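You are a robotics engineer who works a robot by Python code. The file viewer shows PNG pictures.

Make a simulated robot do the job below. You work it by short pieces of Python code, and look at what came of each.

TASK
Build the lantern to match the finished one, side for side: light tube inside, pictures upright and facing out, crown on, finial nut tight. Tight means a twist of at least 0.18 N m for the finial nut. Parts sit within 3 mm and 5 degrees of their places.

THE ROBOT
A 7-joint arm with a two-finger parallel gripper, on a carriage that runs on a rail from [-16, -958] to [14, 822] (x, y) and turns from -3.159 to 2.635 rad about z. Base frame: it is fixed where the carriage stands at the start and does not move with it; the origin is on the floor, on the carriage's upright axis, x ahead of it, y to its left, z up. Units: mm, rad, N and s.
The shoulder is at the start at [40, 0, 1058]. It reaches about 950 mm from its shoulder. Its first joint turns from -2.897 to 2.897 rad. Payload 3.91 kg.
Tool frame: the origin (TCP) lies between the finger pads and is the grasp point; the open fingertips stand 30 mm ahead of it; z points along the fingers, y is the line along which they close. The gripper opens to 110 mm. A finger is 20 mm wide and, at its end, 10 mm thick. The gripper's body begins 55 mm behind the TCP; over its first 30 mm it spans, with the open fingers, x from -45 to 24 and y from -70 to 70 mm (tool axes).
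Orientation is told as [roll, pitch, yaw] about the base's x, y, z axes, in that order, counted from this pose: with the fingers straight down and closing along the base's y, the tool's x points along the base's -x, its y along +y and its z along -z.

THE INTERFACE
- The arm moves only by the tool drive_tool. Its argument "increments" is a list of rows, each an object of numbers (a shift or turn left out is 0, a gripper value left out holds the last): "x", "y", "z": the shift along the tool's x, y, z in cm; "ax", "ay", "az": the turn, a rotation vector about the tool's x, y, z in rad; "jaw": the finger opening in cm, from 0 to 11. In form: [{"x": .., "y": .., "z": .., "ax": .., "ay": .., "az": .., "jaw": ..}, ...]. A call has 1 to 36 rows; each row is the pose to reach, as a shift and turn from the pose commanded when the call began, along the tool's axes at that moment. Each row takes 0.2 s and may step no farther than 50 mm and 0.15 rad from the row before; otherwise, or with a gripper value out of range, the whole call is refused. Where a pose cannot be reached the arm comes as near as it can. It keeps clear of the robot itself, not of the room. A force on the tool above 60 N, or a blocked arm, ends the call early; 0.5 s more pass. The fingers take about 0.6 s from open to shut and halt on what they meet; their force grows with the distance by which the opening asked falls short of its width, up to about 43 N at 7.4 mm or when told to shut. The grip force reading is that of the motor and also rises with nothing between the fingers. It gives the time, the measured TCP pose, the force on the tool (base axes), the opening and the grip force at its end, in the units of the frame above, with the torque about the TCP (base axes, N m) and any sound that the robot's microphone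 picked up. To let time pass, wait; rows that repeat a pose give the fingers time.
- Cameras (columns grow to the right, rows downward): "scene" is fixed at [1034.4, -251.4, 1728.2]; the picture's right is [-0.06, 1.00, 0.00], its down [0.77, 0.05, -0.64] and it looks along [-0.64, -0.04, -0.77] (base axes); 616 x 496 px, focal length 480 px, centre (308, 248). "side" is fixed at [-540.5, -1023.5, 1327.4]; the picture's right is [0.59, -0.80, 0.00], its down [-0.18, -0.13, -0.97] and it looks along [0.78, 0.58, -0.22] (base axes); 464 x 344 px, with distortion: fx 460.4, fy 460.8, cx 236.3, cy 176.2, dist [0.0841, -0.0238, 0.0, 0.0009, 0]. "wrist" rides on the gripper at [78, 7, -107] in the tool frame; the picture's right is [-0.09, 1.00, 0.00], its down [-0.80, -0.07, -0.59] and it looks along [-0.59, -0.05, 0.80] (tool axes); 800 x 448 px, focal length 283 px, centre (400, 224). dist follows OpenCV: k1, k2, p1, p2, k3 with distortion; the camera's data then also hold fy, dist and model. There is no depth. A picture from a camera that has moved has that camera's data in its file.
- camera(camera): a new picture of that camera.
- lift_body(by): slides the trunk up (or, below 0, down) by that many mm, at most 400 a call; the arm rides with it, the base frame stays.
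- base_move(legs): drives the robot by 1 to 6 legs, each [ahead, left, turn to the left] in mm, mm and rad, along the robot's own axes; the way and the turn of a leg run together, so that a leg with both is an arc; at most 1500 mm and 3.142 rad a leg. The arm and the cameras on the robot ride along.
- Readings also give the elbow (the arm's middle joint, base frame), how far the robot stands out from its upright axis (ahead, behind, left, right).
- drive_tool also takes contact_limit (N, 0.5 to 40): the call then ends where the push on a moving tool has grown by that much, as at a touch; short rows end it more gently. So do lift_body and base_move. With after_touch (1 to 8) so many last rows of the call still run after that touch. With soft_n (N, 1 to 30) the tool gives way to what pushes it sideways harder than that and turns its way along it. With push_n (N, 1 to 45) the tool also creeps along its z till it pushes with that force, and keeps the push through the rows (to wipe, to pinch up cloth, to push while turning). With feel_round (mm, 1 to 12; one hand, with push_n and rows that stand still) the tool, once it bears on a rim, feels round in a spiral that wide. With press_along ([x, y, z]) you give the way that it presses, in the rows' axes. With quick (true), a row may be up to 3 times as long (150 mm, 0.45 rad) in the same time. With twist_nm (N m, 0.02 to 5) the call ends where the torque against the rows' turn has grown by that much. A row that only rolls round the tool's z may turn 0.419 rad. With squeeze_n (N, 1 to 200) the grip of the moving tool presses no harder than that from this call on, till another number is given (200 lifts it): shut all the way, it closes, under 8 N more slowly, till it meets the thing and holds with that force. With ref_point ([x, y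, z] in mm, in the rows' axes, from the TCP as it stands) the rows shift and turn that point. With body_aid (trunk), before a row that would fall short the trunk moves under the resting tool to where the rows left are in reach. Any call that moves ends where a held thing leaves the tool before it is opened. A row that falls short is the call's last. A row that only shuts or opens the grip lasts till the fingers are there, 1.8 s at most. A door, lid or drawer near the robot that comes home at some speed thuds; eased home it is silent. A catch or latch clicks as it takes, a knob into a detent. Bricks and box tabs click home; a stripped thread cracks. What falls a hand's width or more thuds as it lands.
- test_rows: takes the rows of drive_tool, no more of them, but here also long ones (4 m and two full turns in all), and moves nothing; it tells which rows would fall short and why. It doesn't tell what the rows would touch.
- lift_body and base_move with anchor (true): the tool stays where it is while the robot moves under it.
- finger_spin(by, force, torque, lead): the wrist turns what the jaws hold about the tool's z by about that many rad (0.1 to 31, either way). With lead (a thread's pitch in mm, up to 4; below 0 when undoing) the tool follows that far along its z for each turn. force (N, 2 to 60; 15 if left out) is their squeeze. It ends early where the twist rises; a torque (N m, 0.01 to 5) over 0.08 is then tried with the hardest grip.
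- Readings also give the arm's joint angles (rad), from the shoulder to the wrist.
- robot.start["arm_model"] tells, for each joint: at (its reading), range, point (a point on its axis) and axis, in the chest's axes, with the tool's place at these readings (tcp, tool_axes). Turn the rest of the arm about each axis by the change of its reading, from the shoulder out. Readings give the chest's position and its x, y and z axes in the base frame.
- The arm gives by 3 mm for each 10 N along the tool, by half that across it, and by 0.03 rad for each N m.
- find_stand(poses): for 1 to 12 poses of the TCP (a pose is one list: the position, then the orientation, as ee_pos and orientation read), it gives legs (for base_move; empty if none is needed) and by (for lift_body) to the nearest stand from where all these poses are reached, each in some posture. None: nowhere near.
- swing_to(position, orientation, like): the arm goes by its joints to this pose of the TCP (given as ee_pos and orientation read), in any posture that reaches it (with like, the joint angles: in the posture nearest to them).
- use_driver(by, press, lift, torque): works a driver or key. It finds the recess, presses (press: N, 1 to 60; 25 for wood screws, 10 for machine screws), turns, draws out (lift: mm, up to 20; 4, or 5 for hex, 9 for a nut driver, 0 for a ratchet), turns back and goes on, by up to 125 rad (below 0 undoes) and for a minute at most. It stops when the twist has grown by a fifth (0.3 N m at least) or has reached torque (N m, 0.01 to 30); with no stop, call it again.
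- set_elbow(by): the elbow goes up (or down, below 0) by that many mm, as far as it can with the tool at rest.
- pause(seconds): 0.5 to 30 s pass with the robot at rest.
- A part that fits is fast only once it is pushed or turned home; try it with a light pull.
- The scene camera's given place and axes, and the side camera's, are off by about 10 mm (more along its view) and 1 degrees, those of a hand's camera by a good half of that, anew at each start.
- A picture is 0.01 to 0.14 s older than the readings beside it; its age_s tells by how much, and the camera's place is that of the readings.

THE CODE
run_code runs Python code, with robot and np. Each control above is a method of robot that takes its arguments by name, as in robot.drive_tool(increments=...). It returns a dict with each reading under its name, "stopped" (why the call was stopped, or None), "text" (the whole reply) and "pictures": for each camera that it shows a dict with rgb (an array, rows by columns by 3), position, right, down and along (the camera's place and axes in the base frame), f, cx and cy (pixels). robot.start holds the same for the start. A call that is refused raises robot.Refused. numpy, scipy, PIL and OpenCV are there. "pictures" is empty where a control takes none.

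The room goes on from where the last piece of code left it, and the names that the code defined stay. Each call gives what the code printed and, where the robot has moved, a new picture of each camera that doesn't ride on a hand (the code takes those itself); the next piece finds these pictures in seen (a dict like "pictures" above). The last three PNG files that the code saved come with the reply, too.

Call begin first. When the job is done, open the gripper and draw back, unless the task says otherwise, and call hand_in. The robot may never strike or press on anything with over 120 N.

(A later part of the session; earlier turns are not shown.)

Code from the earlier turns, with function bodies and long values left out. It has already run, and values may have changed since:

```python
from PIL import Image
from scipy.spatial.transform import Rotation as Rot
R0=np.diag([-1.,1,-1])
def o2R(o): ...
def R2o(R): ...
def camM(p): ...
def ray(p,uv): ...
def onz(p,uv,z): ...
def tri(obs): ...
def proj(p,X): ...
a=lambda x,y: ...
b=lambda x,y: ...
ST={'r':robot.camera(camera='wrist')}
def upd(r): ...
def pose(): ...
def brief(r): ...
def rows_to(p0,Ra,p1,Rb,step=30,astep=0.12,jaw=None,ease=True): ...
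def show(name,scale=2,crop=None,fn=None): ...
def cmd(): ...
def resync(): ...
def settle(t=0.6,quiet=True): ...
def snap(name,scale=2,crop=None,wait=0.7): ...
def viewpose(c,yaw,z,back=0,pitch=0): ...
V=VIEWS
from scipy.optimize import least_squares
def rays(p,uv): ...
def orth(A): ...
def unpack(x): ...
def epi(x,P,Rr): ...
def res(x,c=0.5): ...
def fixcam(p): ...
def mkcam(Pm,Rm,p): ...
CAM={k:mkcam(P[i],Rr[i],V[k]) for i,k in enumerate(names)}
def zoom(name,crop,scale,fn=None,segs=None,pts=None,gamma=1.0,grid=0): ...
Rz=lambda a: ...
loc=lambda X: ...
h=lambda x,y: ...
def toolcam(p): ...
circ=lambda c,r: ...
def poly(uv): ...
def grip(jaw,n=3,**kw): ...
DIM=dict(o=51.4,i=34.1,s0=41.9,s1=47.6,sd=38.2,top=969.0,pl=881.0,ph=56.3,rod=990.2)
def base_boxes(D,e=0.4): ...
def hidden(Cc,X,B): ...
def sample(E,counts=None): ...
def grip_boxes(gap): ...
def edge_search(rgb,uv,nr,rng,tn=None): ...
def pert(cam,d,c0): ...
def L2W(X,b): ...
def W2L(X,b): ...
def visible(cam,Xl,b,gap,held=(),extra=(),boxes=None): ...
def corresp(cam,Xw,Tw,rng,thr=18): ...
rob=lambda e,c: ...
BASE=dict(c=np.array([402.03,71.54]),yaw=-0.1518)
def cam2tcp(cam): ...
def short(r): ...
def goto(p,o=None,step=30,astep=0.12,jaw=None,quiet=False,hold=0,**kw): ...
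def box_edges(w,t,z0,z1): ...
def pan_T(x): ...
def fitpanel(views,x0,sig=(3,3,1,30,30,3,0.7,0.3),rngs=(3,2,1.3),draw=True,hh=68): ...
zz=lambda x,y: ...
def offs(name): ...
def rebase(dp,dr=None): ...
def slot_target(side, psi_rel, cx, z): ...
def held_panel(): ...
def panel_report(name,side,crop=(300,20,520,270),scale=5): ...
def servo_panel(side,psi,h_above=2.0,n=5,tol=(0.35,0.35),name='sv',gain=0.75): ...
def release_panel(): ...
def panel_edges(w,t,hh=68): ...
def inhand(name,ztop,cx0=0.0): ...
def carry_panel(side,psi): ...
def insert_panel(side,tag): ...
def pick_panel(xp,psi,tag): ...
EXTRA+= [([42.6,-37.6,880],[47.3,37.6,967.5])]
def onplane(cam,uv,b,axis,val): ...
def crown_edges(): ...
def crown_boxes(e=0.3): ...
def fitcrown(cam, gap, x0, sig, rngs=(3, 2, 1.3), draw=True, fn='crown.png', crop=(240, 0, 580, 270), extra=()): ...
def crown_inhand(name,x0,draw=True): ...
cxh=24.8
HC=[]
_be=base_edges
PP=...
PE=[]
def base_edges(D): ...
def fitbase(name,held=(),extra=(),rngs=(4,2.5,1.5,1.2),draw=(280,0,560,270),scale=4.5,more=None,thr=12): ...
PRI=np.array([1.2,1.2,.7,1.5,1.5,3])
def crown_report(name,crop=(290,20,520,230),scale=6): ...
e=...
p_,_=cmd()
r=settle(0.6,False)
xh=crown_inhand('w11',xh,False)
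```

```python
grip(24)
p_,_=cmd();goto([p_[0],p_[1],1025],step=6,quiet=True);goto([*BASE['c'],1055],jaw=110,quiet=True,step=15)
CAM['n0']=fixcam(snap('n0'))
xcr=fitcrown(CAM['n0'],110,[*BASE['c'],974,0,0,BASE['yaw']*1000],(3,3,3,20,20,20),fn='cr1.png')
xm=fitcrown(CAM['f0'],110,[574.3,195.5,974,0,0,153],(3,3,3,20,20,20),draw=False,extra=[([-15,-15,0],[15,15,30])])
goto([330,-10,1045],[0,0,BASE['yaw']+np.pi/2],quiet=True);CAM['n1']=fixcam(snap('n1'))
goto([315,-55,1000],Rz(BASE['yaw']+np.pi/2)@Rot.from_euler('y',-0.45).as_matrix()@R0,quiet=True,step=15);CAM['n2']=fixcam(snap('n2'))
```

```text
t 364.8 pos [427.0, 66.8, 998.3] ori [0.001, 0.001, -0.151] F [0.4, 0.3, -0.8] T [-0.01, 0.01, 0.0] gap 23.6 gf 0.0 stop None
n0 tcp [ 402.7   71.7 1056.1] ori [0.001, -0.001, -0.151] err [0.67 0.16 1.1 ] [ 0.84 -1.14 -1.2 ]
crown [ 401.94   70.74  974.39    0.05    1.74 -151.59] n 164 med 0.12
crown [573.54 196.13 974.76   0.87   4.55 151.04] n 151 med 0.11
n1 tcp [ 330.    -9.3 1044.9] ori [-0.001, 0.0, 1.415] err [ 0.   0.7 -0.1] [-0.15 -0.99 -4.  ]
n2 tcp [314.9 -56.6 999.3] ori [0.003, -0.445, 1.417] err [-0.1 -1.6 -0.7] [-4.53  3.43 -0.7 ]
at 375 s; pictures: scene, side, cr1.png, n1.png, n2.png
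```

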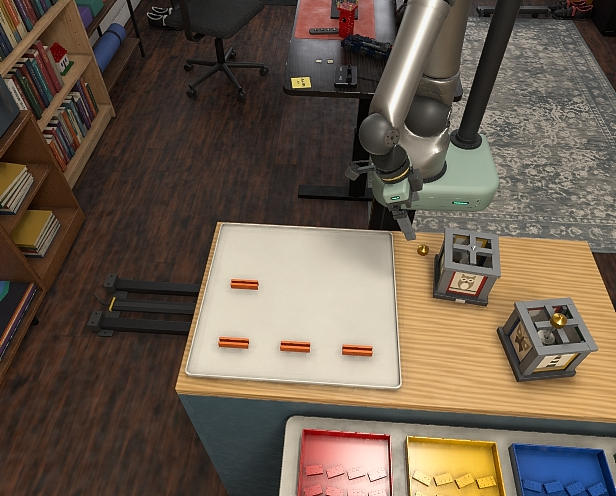

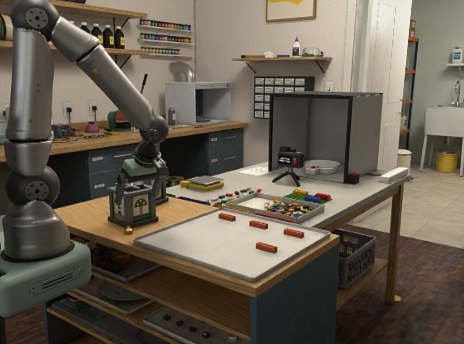

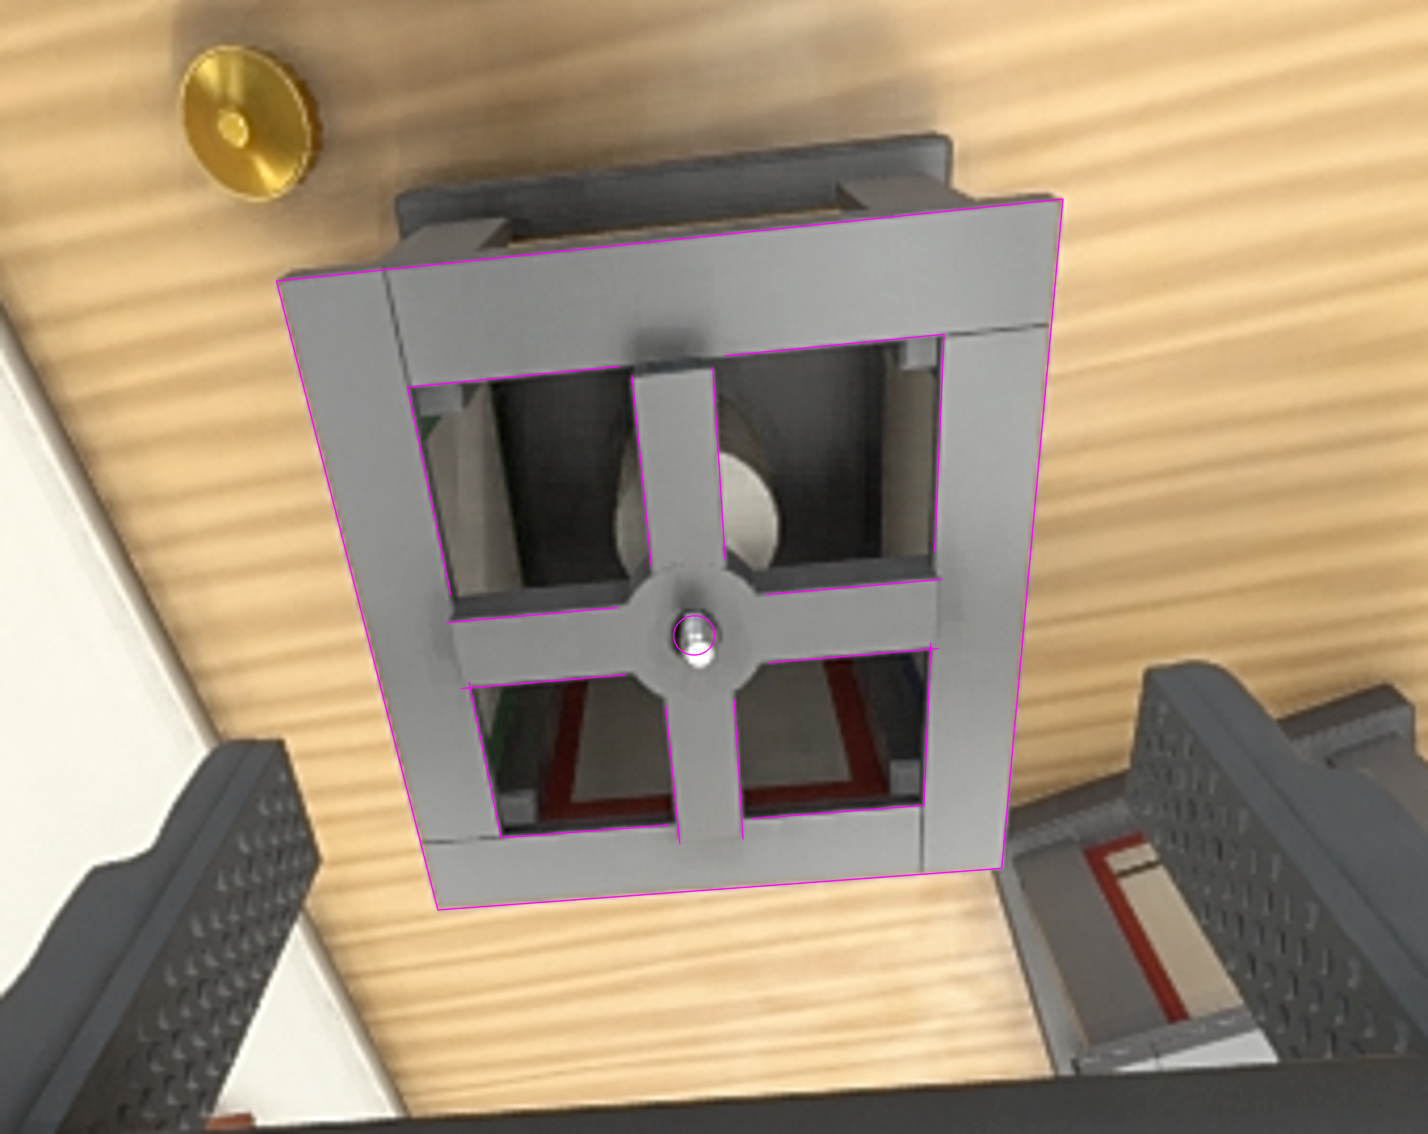

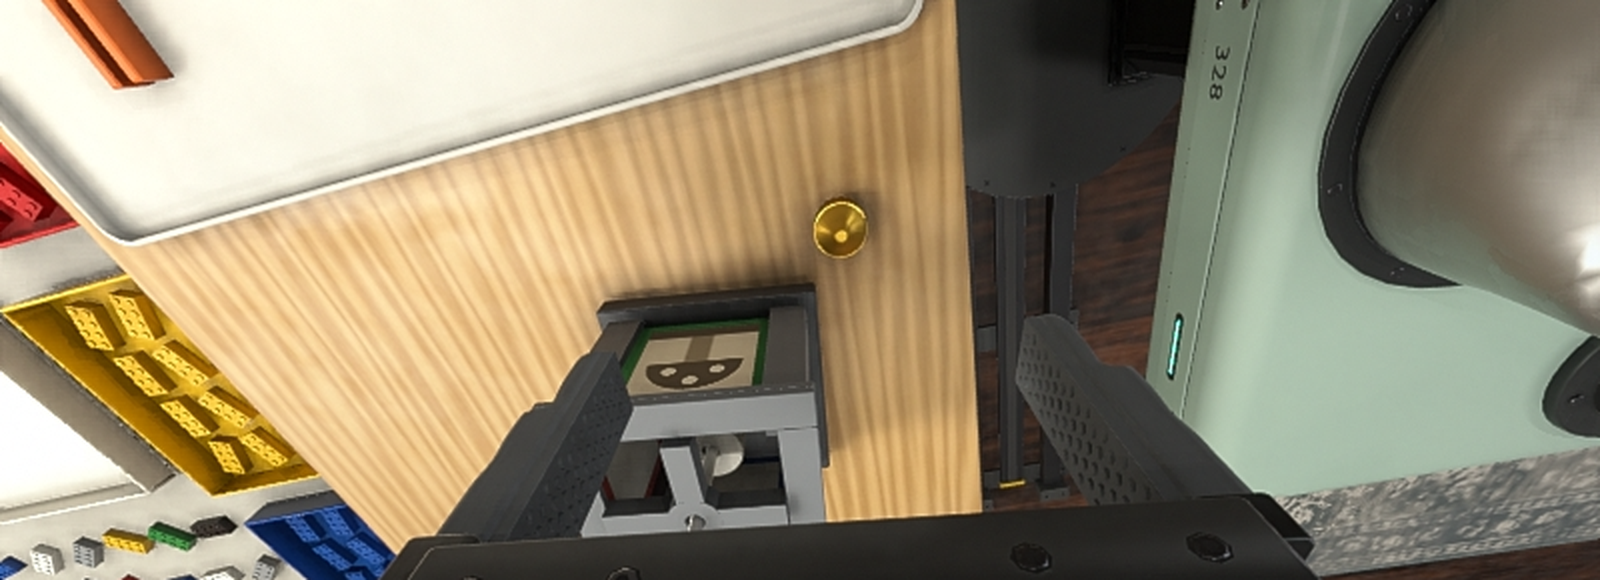

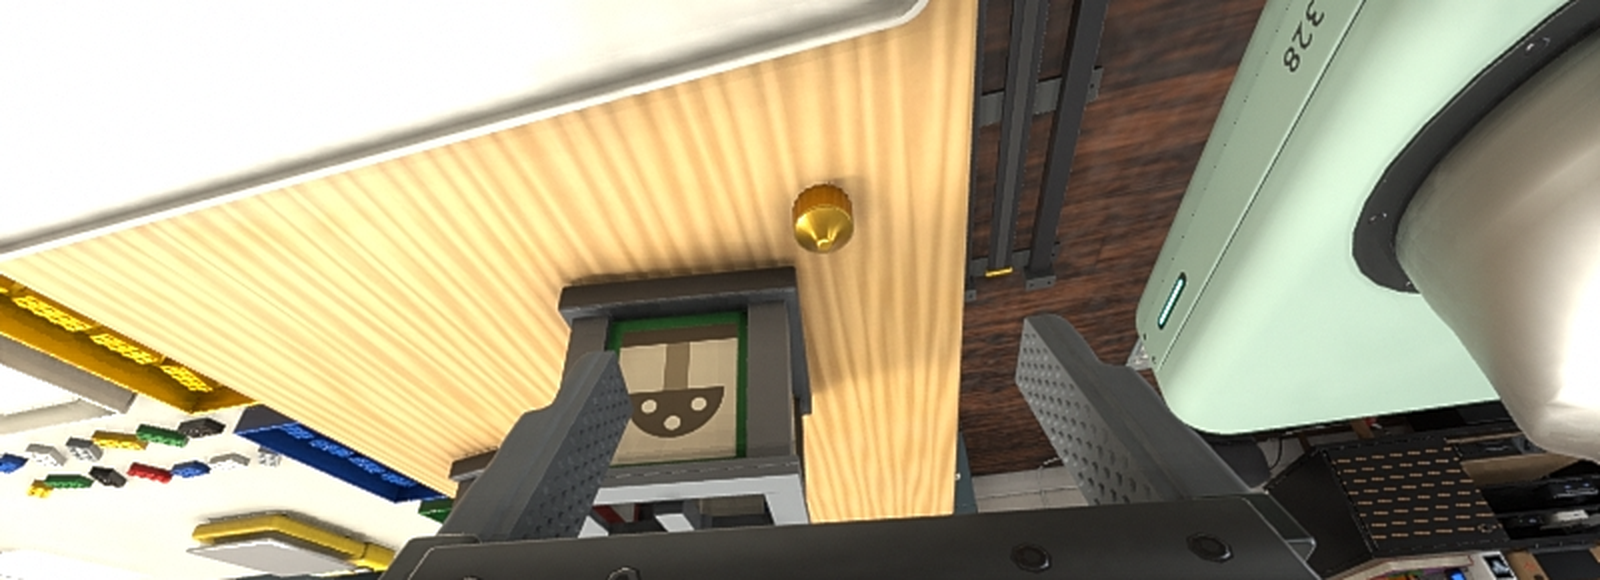

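```python
zc=lambda x,y:((x+0.5)/4.2-0.5+240,(y+0.5)/4.2-0.5)
nt=tri([(CAM['n0'],zc(233,127)),(CAM['n1'],h(841,236.5)),(CAM['n2'],h(824.5,244)),(CAM['g6'],h(652,61)),(CAM['t11'],h(455,81)),(CAM['u6'],h(352,88))]);print(*nt,W2L(nt[0],BASE))
NUT=nt[0].copy()
def nutsegs(cam,c,zb,zr,zt,r=13.3):
    return poly(proj(cam,circ([c[0],c[1],zb],r)))+poly(proj(cam,circ([c[0],c[1],zr],r)))+poly(proj(cam,circ([c[0],c[1],zt],2.7)))
ims=[]
for k in('n2','u6','t11'):
    uv=proj(CAM[k],NUT-[0,0,10])[0];cr=(int(uv[0]-35),int(uv[1]-35),int(uv[0]+35),int(uv[1]+35))
    zoom(k,cr,8,fn='tmp.png',segs=nutsegs(CAM[k],NUT,865,877,NUT[2]));a_=np.array(Image.open('tmp.png'))
    zoom(k,cr,8,fn='tmp.png');ims.append(np.vstack([a_,np.array(Image.open('tmp.png'))]))
Image.fromarray(np.hstack(ims)).save('nut.png')
```

```text
[317.75  -2.16 882.88] [0.41 0.78 0.75 0.46 0.26 0.41] [-72.17 -85.6  882.88]
at 375 s; pictures: tmp.png, nut.png
```

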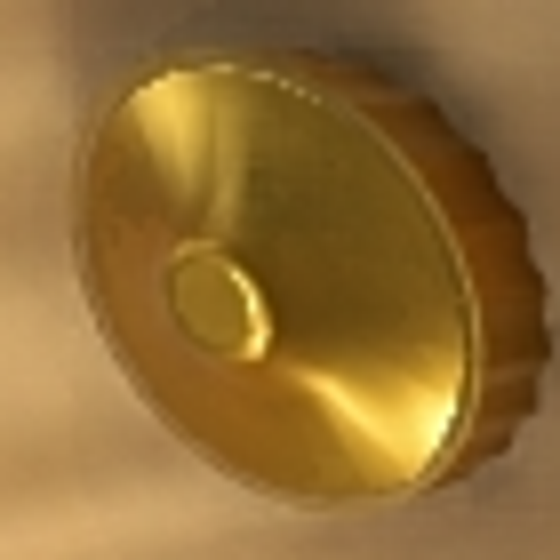

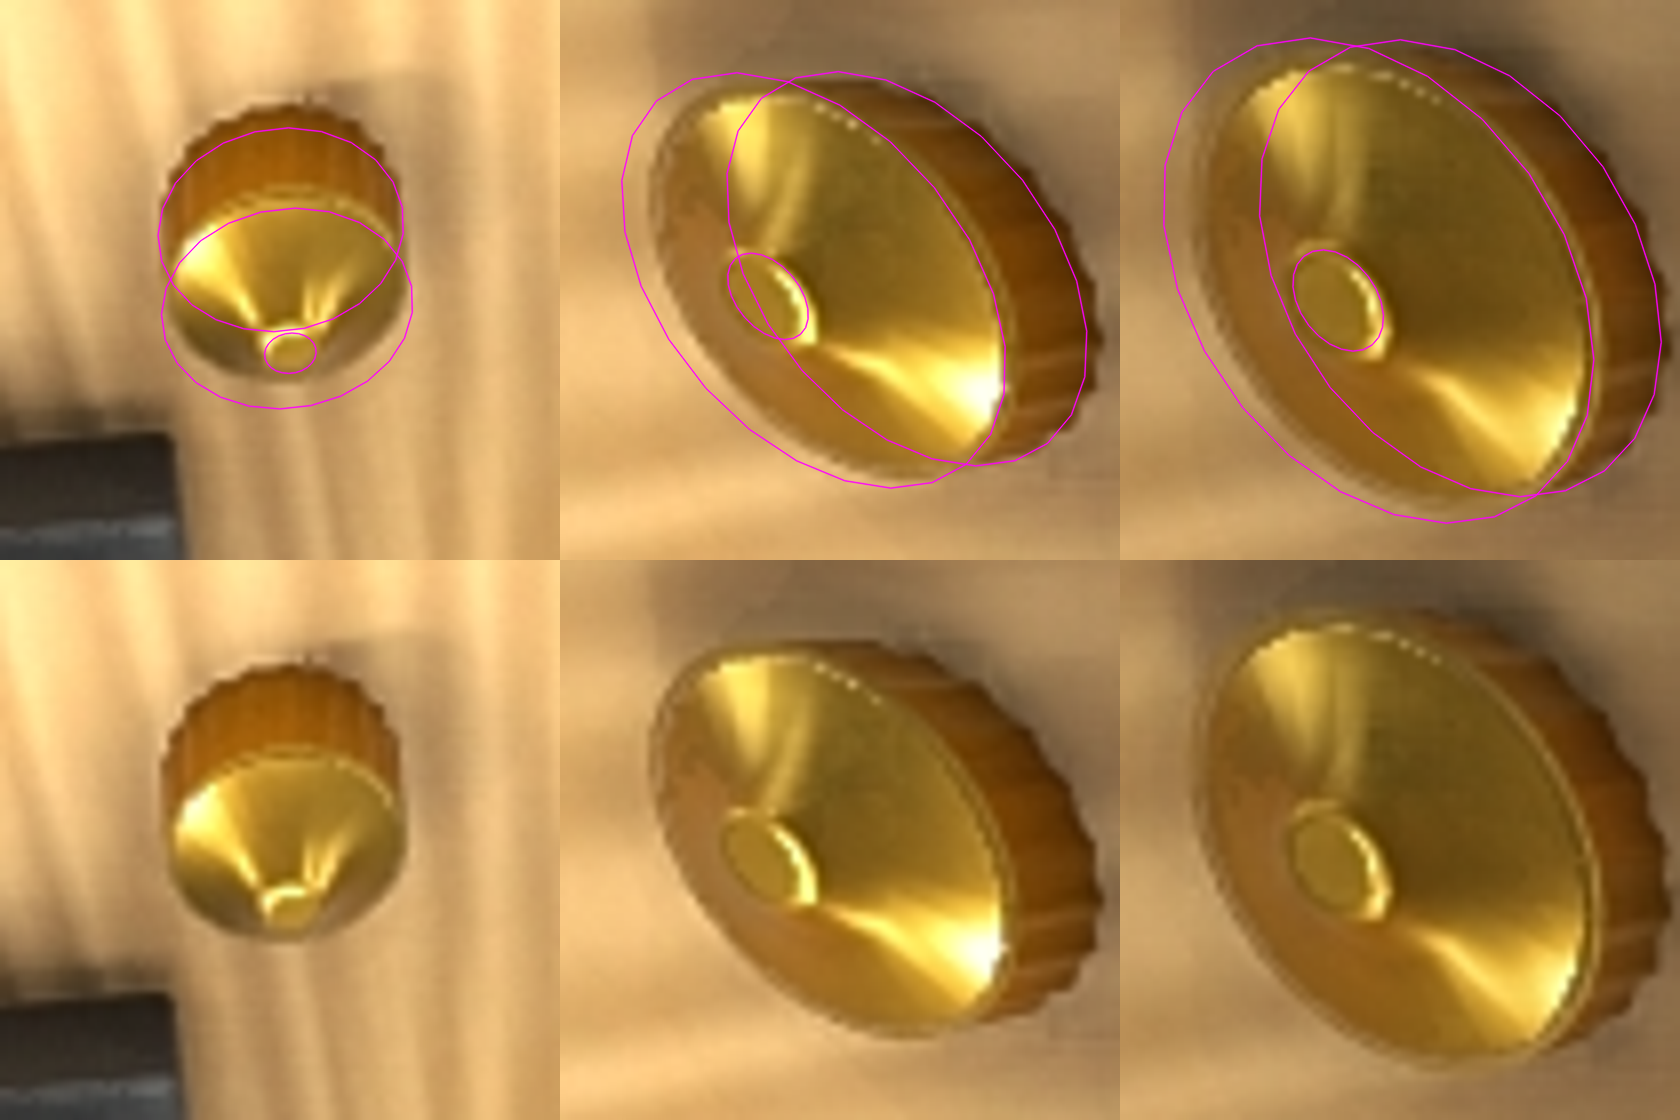

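```python
Rn=Rz(BASE['yaw']+np.pi/2)@Rot.from_euler('y',-0.40).as_matrix()@R0
G=np.array([NUT[0],NUT[1],871.0]);tcpn=G-26*Rn[:,2]
print(tcpn)
p_,R_=cmd()
print(robot.test_rows(increments=rows_to(p_,R_,tcpn,Rn))['text'])
r=goto(tcpn-70*Rn[:,2],Rn,step=15,jaw=46);print(r['joint angles'])
r=goto(tcpn-28*Rn[:,2],Rn,step=8,contact_limit=5);print(r['joint angles'])
CAM['n3']=fixcam(snap('n3'))
zoom('n3',(300,80,520,270),6,segs=nutsegs(CAM['n3'],NUT,862.5,874.5,NUT[2],13));
```

```text
[316.22 -12.17 894.95]
would fall short: row 6 (row 6: joint 4 at its end (1 is at the shoulder); short by 9.0 mm and 0.0 rad; the last pose is in reach with the trunk moved by -50.0 mm; with body_aid the robot looks for a place from which the rows are in reach)
t 376.9 pos [312.1, -39.2, 959.1] ori [0.0, -0.397, 1.416] F [0.0, -0.7, 0.5] T [-0.02, -0.03, -0.01] gap 46.1 gf 0.1 stop None
[0.346, 0.073, -0.08, 2.517, 0.586, 0.754, -2.316]
t 379.2 pos [314.4, -23.1, 920.4] ori [0.0, -0.397, 1.418] F [0.2, 0.6, -0.2] T [0.03, 0.0, -0.02] gap 46.1 gf 0.0 stop None
[0.333, 0.18, -0.037, 2.557, 0.717, 0.623, -2.423]
n3 tcp [314.4 -23.2 920.6] ori [0.0, -0.397, 1.416] err [-0.17 -0.25 -0.14] [-2.96  0.46 -3.  ]
at 380 s; pictures: scene, side, n3.png, z_n3.png
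```

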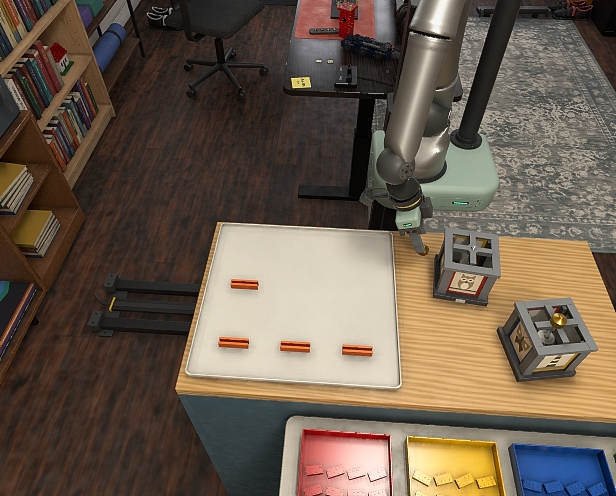

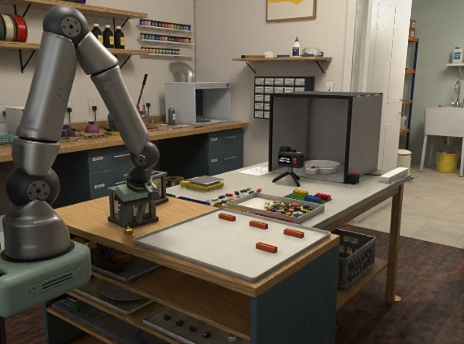

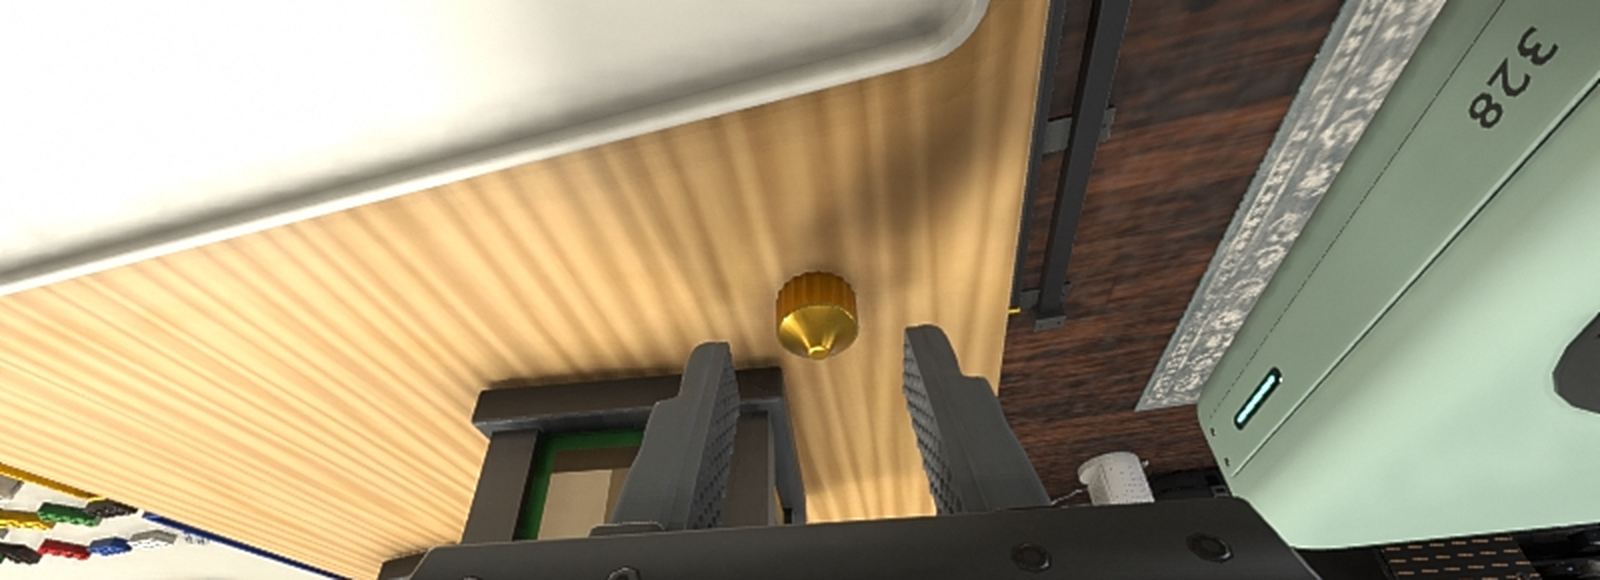

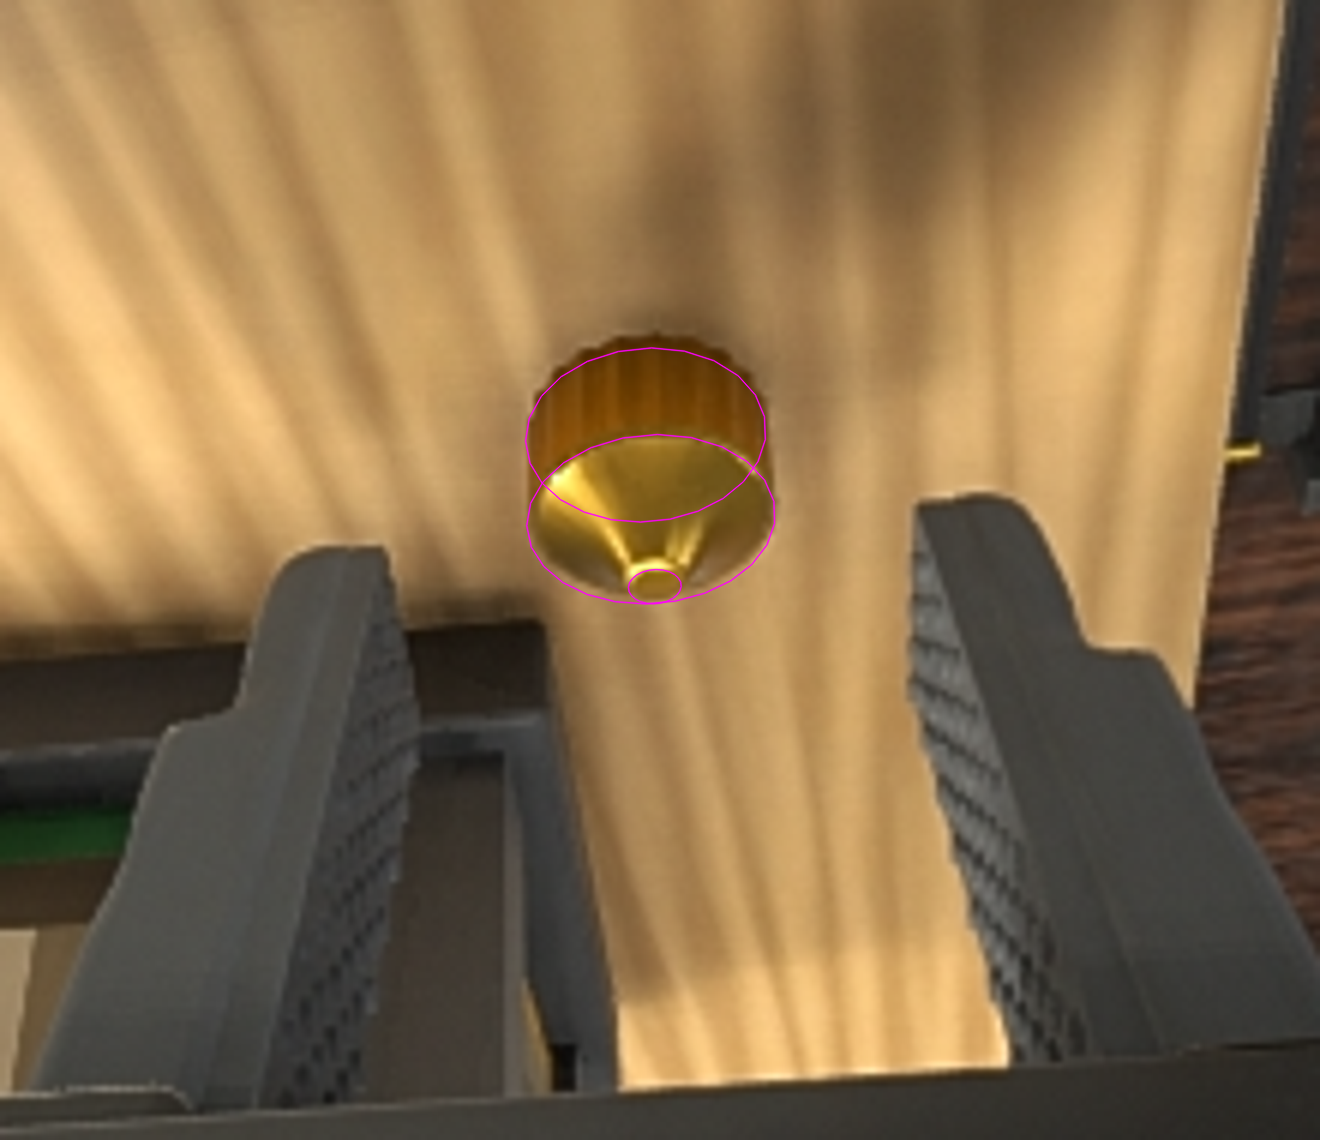

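```python
goto(tcpn-70*Rn[:,2],Rn,step=12,quiet=True)
r=upd(robot.lift_body(by=-80,anchor=True));print(r['text'])
r=settle(0.8,False)
p_,R_=cmd();print(np.array(r['ee_pos'])-p_)
print(robot.test_rows(increments=rows_to(p_,R_,tcpn,Rn,step=8))['text'])
```

```text
t: 383.1
ee_pos: [312.3, -39.3, 961.0]
orientation: [0.0, -0.397, 1.416]
force: [0.2, 0.6, 0.0]
wrist_torque: [0.02, -0.02, 0.0]
finger_gap: 46.1
grip_force: 0.2
joint angles: [0.379, -0.119, -0.042, 2.421, 0.454, 1.0, -2.117]
elbow: [34.0, -0.7, 1362.8]
trunk travel left (down, up): [-424.0, 166.0]
robot x, y, heading: [-1.5, -1.2, -0.001]
stands out: [368.0, 209.0, 1034.0, 1170.0]
chest position: [-0.3, 0.7, 981.0]
chest axes: [[1.0, 0.0, 0.0], [0.0, 1.0, 0.0], [0.0, 0.0, 1.0]]
t 383.9 pos [312.2, -39.2, 960.5] ori [0.0, -0.397, 1.416] F [0.6, -0.2, -0.5] T [-0.02, -0.04, -0.01] gap 46.1 gf 0.0 stop None
[ 0.11 -0.09  1.08]
every row is in reach
at 384 s; pictures: scene, side
```

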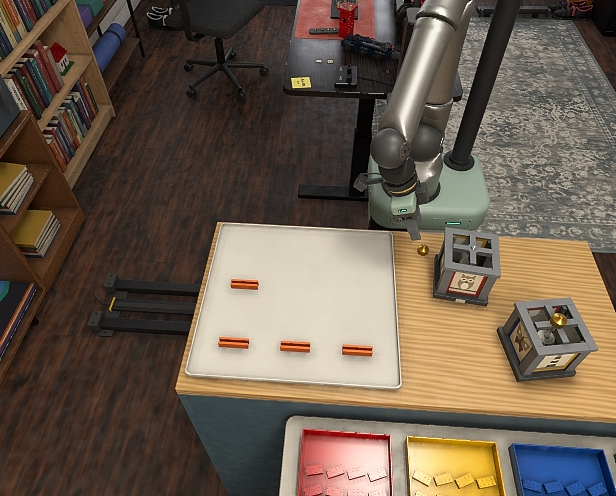

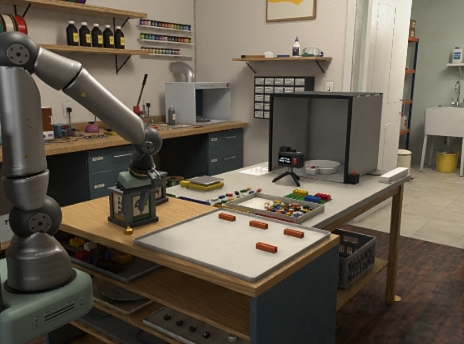

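```python
G=np.array([NUT[0],NUT[1],870.0]);tcpn=G-26*Rn[:,2]
r=goto(tcpn-20*Rn[:,2],Rn,step=10,quiet=True)
r=goto(tcpn,Rn,step=2.5,contact_limit=4)
CAM['n4']=fixcam(snap('n4'))
zoom('n4',(300,80,520,270),5,segs=nutsegs(CAM['n4'],NUT,861,874.5,NUT[2],13));
if not r['stopped']:
    grip(0,squeeze_n=20)
    p_,_=cmd();goto(p_+[-2,-10,30],step=6)
    CAM['n5']=fixcam(snap('n5'));zoom('n5',(300,80,520,270),5)
```

```text
t 388.4 pos [317.0, -12.6, 894.6] ori [0.0, -0.397, 1.416] F [1.1, 1.1, -0.8] T [0.02, -0.01, -0.01] gap 46.1 gf 0.1 stop None
n4 tcp [317.  -12.7 894.7] ori [0.0, -0.397, 1.416] err [ 0.78 -0.53  0.75] [-2.96  0.46 -3.  ]
t 391.1 pos [317.0, -12.7, 894.7] ori [0.0, -0.397, 1.416] F [0.5, -0.1, -0.2] T [-0.01, 0.02, -0.01] gap 25.0 gf 16.5 stop None
t 393.1 pos [313.8, -22.9, 925.8] ori [0.0, -0.397, 1.416] F [0.4, -0.6, -0.6] T [0.0, 0.02, -0.02] gap 25.0 gf 16.7 stop None
n5 tcp [313.8 -22.8 925.8] ori [0.0, -0.397, 1.416] err [-0.42 -0.63  1.85] [-2.96  0.46 -3.  ]
at 394 s; pictures: scene, side, z_n4.png, n5.png, z_n5.png
```

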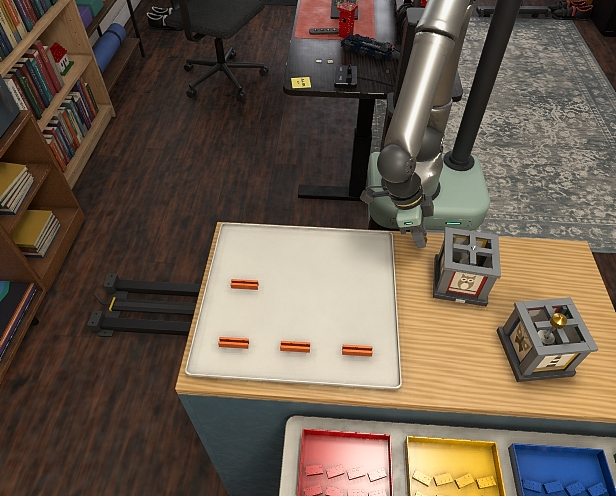

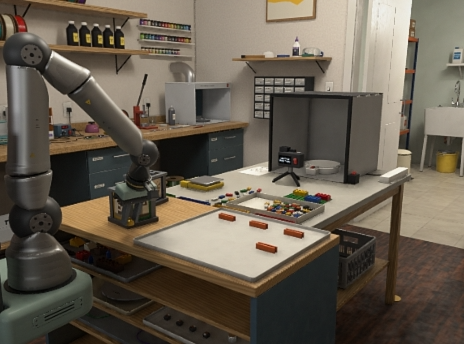

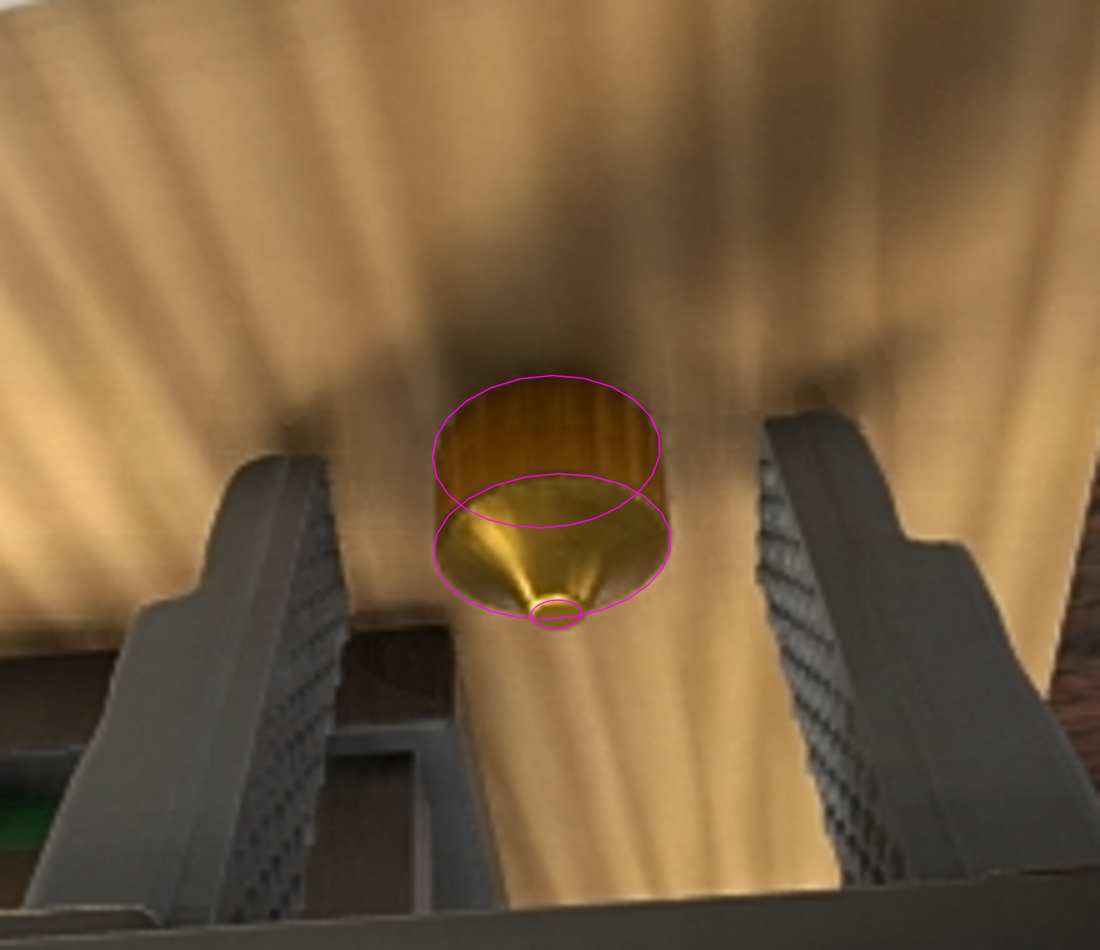

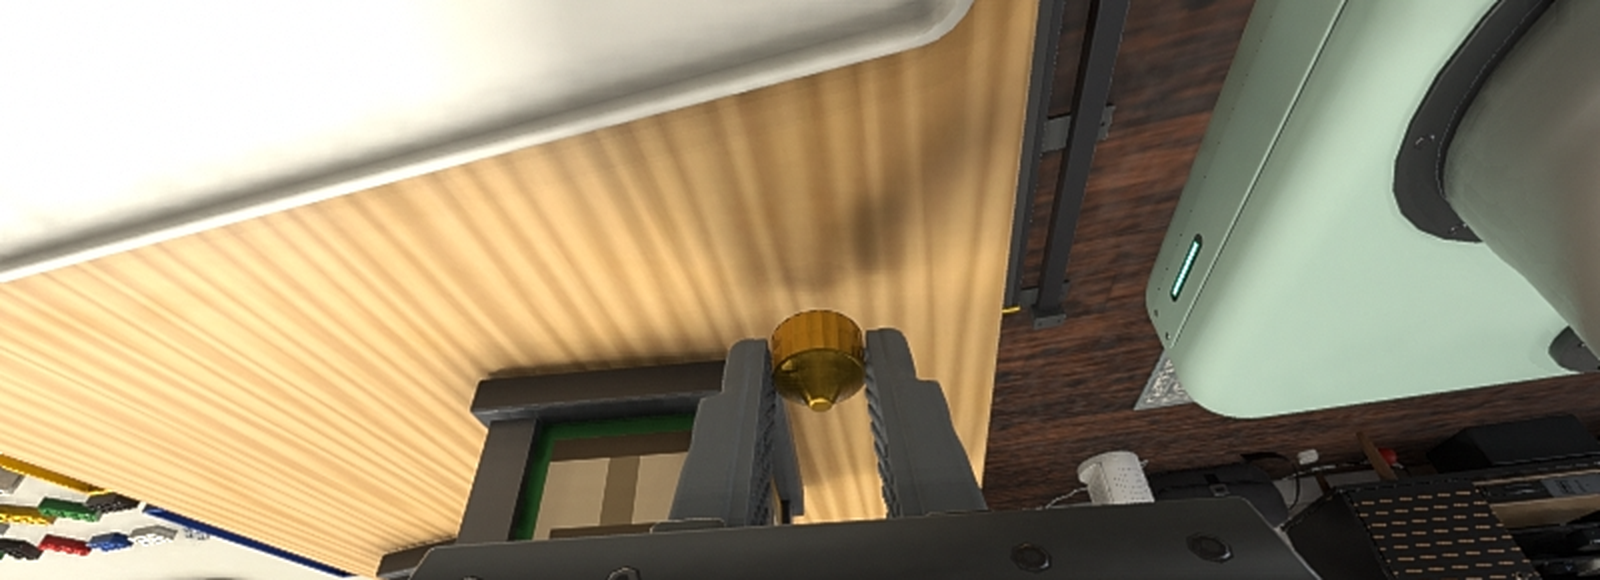

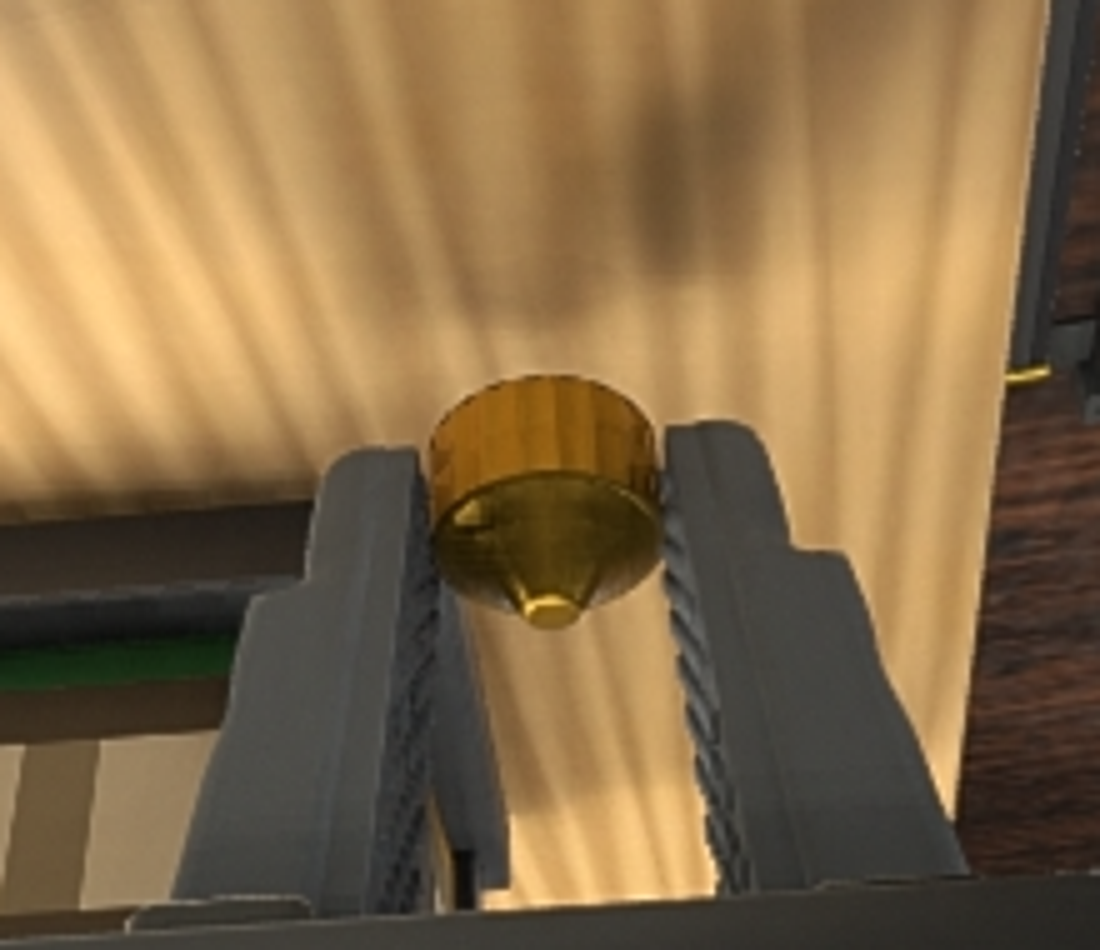

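```python
p_,_=cmd()
goto([p_[0]-4,p_[1]-60,940],step=15,quiet=True)
goto([410,-200,940],step=20,quiet=True)
goto([410,-200,908],step=8,quiet=True)
r=goto([410,-200,893],step=1,contact_limit=4)
r=settle(0.6,False);short(r)
CAM['n6']=fixcam(snap('n6'));zoom('n6',(300,80,520,270),5);
```

```text
t 402.9 pos [410.5, -201.6, 899.0] ori [0.0, -0.397, 1.416] F [0.4, 0.2, 1.0] T [0.01, -0.02, -0.04] gap 25.0 gf 17.1 stop stopped in row 16: the force on the tool changed by as much as was asked; the commanded pose now lies on the row's line, as far along as the tool got
stopped in row 16: the force on the tool changed by as much as was asked; the commanded pose now lies on the row's line, as far along as the tool got
t 403.5 pos [410.5, -201.5, 899.0] ori [0.0, -0.397, 1.416] F [0.3, -0.5, 1.1] T [-0.04, -0.03, 0.04] gap 25.0 gf 16.7 stop None
mean force: [0.37, -0.13, 0.25]
n6 tcp [ 410.5 -201.5  899. ] ori [0.0, -0.397, 1.416] err [ 0.5 -1.5  0. ] [-2.96  0.46 -3.  ]
at 404 s; pictures: scene, side, n6.png, z_n6.png
```

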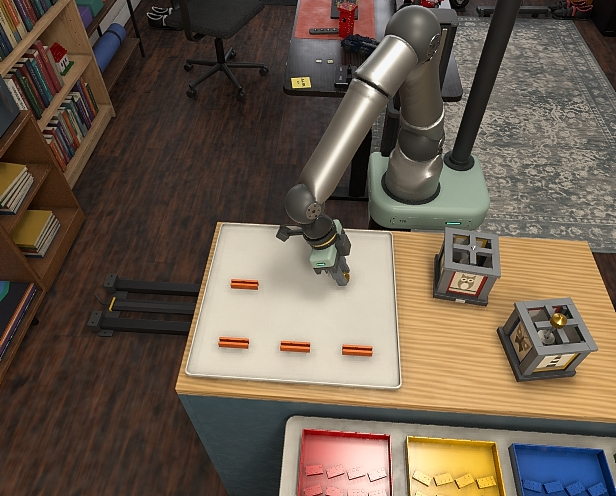

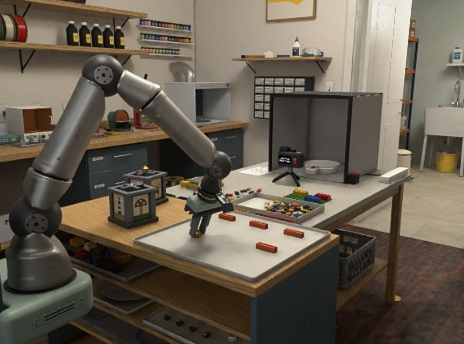

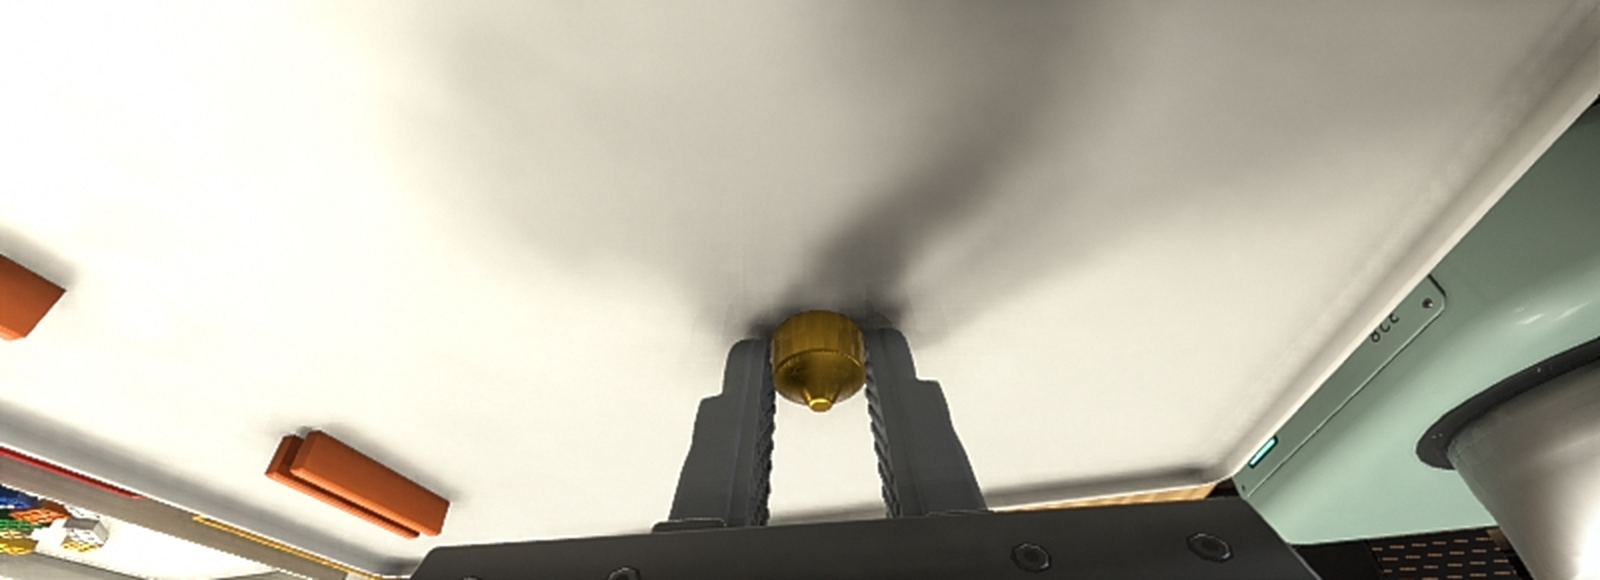

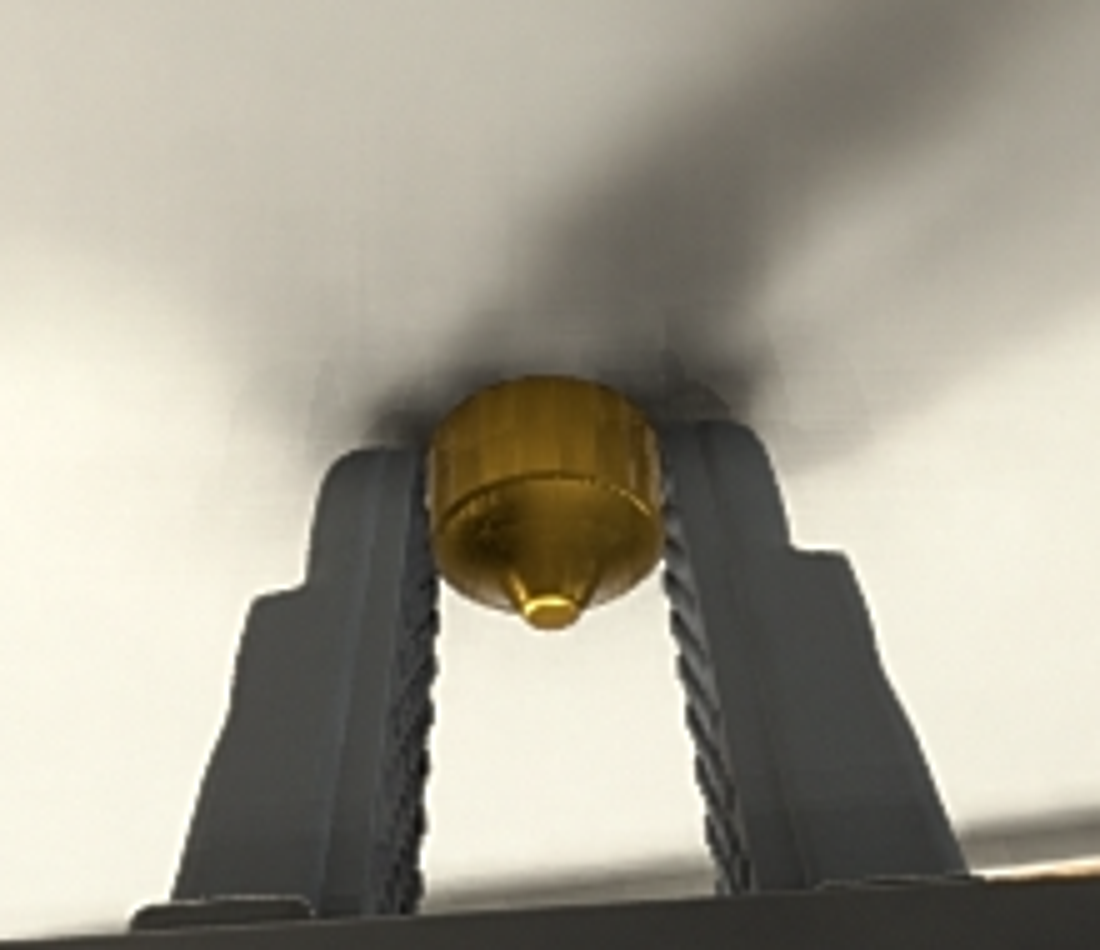

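```python
grip(46)
p_,R_=cmd();goto(p_-45*R_[:,2],step=8,quiet=True)
N2=np.array([410.5,-201.5,0])+(NUT-np.array([317,-12.7,0]));print(N2)
goto([N2[0],N2[1],945],[0,0,1.42],step=10,quiet=True)
goto([N2[0],N2[1],915],step=8,quiet=True)
def fitnut(cam,c0,zb,zr,r=13.0,gap=46,rngs=(3,2,1.3),sig=(3,3,.3,.3),tip=8.6,draw=True):
    x0=np.array([c0[0],c0[1],0,r]);x=x0.copy()
    dv=np.array(c0[:2])-cam['position'][:2];a0=np.arctan2(dv[1],dv[0])
    A=np.r_[a0+np.linspace(-1.35,1.35,30),a0+np.pi+np.linspace(-1.35,1.35,30)];Z=np.r_[np.full(30,zr),np.full(30,zb)]
    W=lambda x:np.c_[x[0]+x[3]*np.cos(A),x[1]+x[3]*np.sin(A),Z+x[2]];T=np.c_[-np.sin(A),np.cos(A),0*A]
    for rng in rngs:
        Xw=W(x);tc=toolcam(cam); Xt=((Xw-cam['position'])@camM(cam).T)@camM(tc)+tc['position']
        q,nr,ok=corresp(cam,Xw,T,rng,25);ok&=~hidden(tc['position'],Xt,grip_boxes(gap+1))
        f=lambda x:((proj(cam,W(x)[ok])-q[ok])*nr[ok]).sum(1)
        x=least_squares(lambda x:np.r_[rob(f(x),0.25*rng+0.1)*0.7,(x-x0)/np.array(sig)],x).x
    print('nut',x,'n',ok.sum(),'med',np.median(abs(f(x))).round(2))
    if draw:
        uv=proj(cam,[x[0],x[1],zr])[0];cr=(int(uv[0]-60),int(uv[1]-50),int(uv[0]+60),int(uv[1]+50))
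        zoom(cam,cr,9,fn='nut.png',segs=nutsegs(cam,x,zb+x[2],zr+x[2],zr+tip+x[2],x[3]))
    return x
CAM['n7']=fixcam(snap('n7'))
xn=fitnut(CAM['n7'],N2,865.4,878.8)
tp,tR=cam2tcp(CAM['n7']);print('nut in tool',tR.T@(np.r_[xn[:2],872]-tp),R2o(tR)*1000,tp-ST['cp'])
```

```text
t 405.2 pos [410.5, -201.5, 899.0] ori [0.0, -0.397, 1.416] F [0.4, 1.0, 0.0] T [0.0, 0.0, 0.01] gap 46.0 gf 0.1 stop None
[ 411.25 -190.96  882.88]
n7 tcp [ 412.2 -191.1  916.6] ori [-0.003, 0.004, 1.417] err [ 0.95 -0.14  1.6 ] [-4.41 -2.36 -2.99]
nut [ 412.33 -190.45   -0.03   12.66] n 43 med 0.19
nut in tool [-0.67 -0.5  44.11] [  -2.13    4.61 1417.39] [0.43 0.14 1.11]
at 411 s; pictures: scene, side, n7.png, nut.png
```

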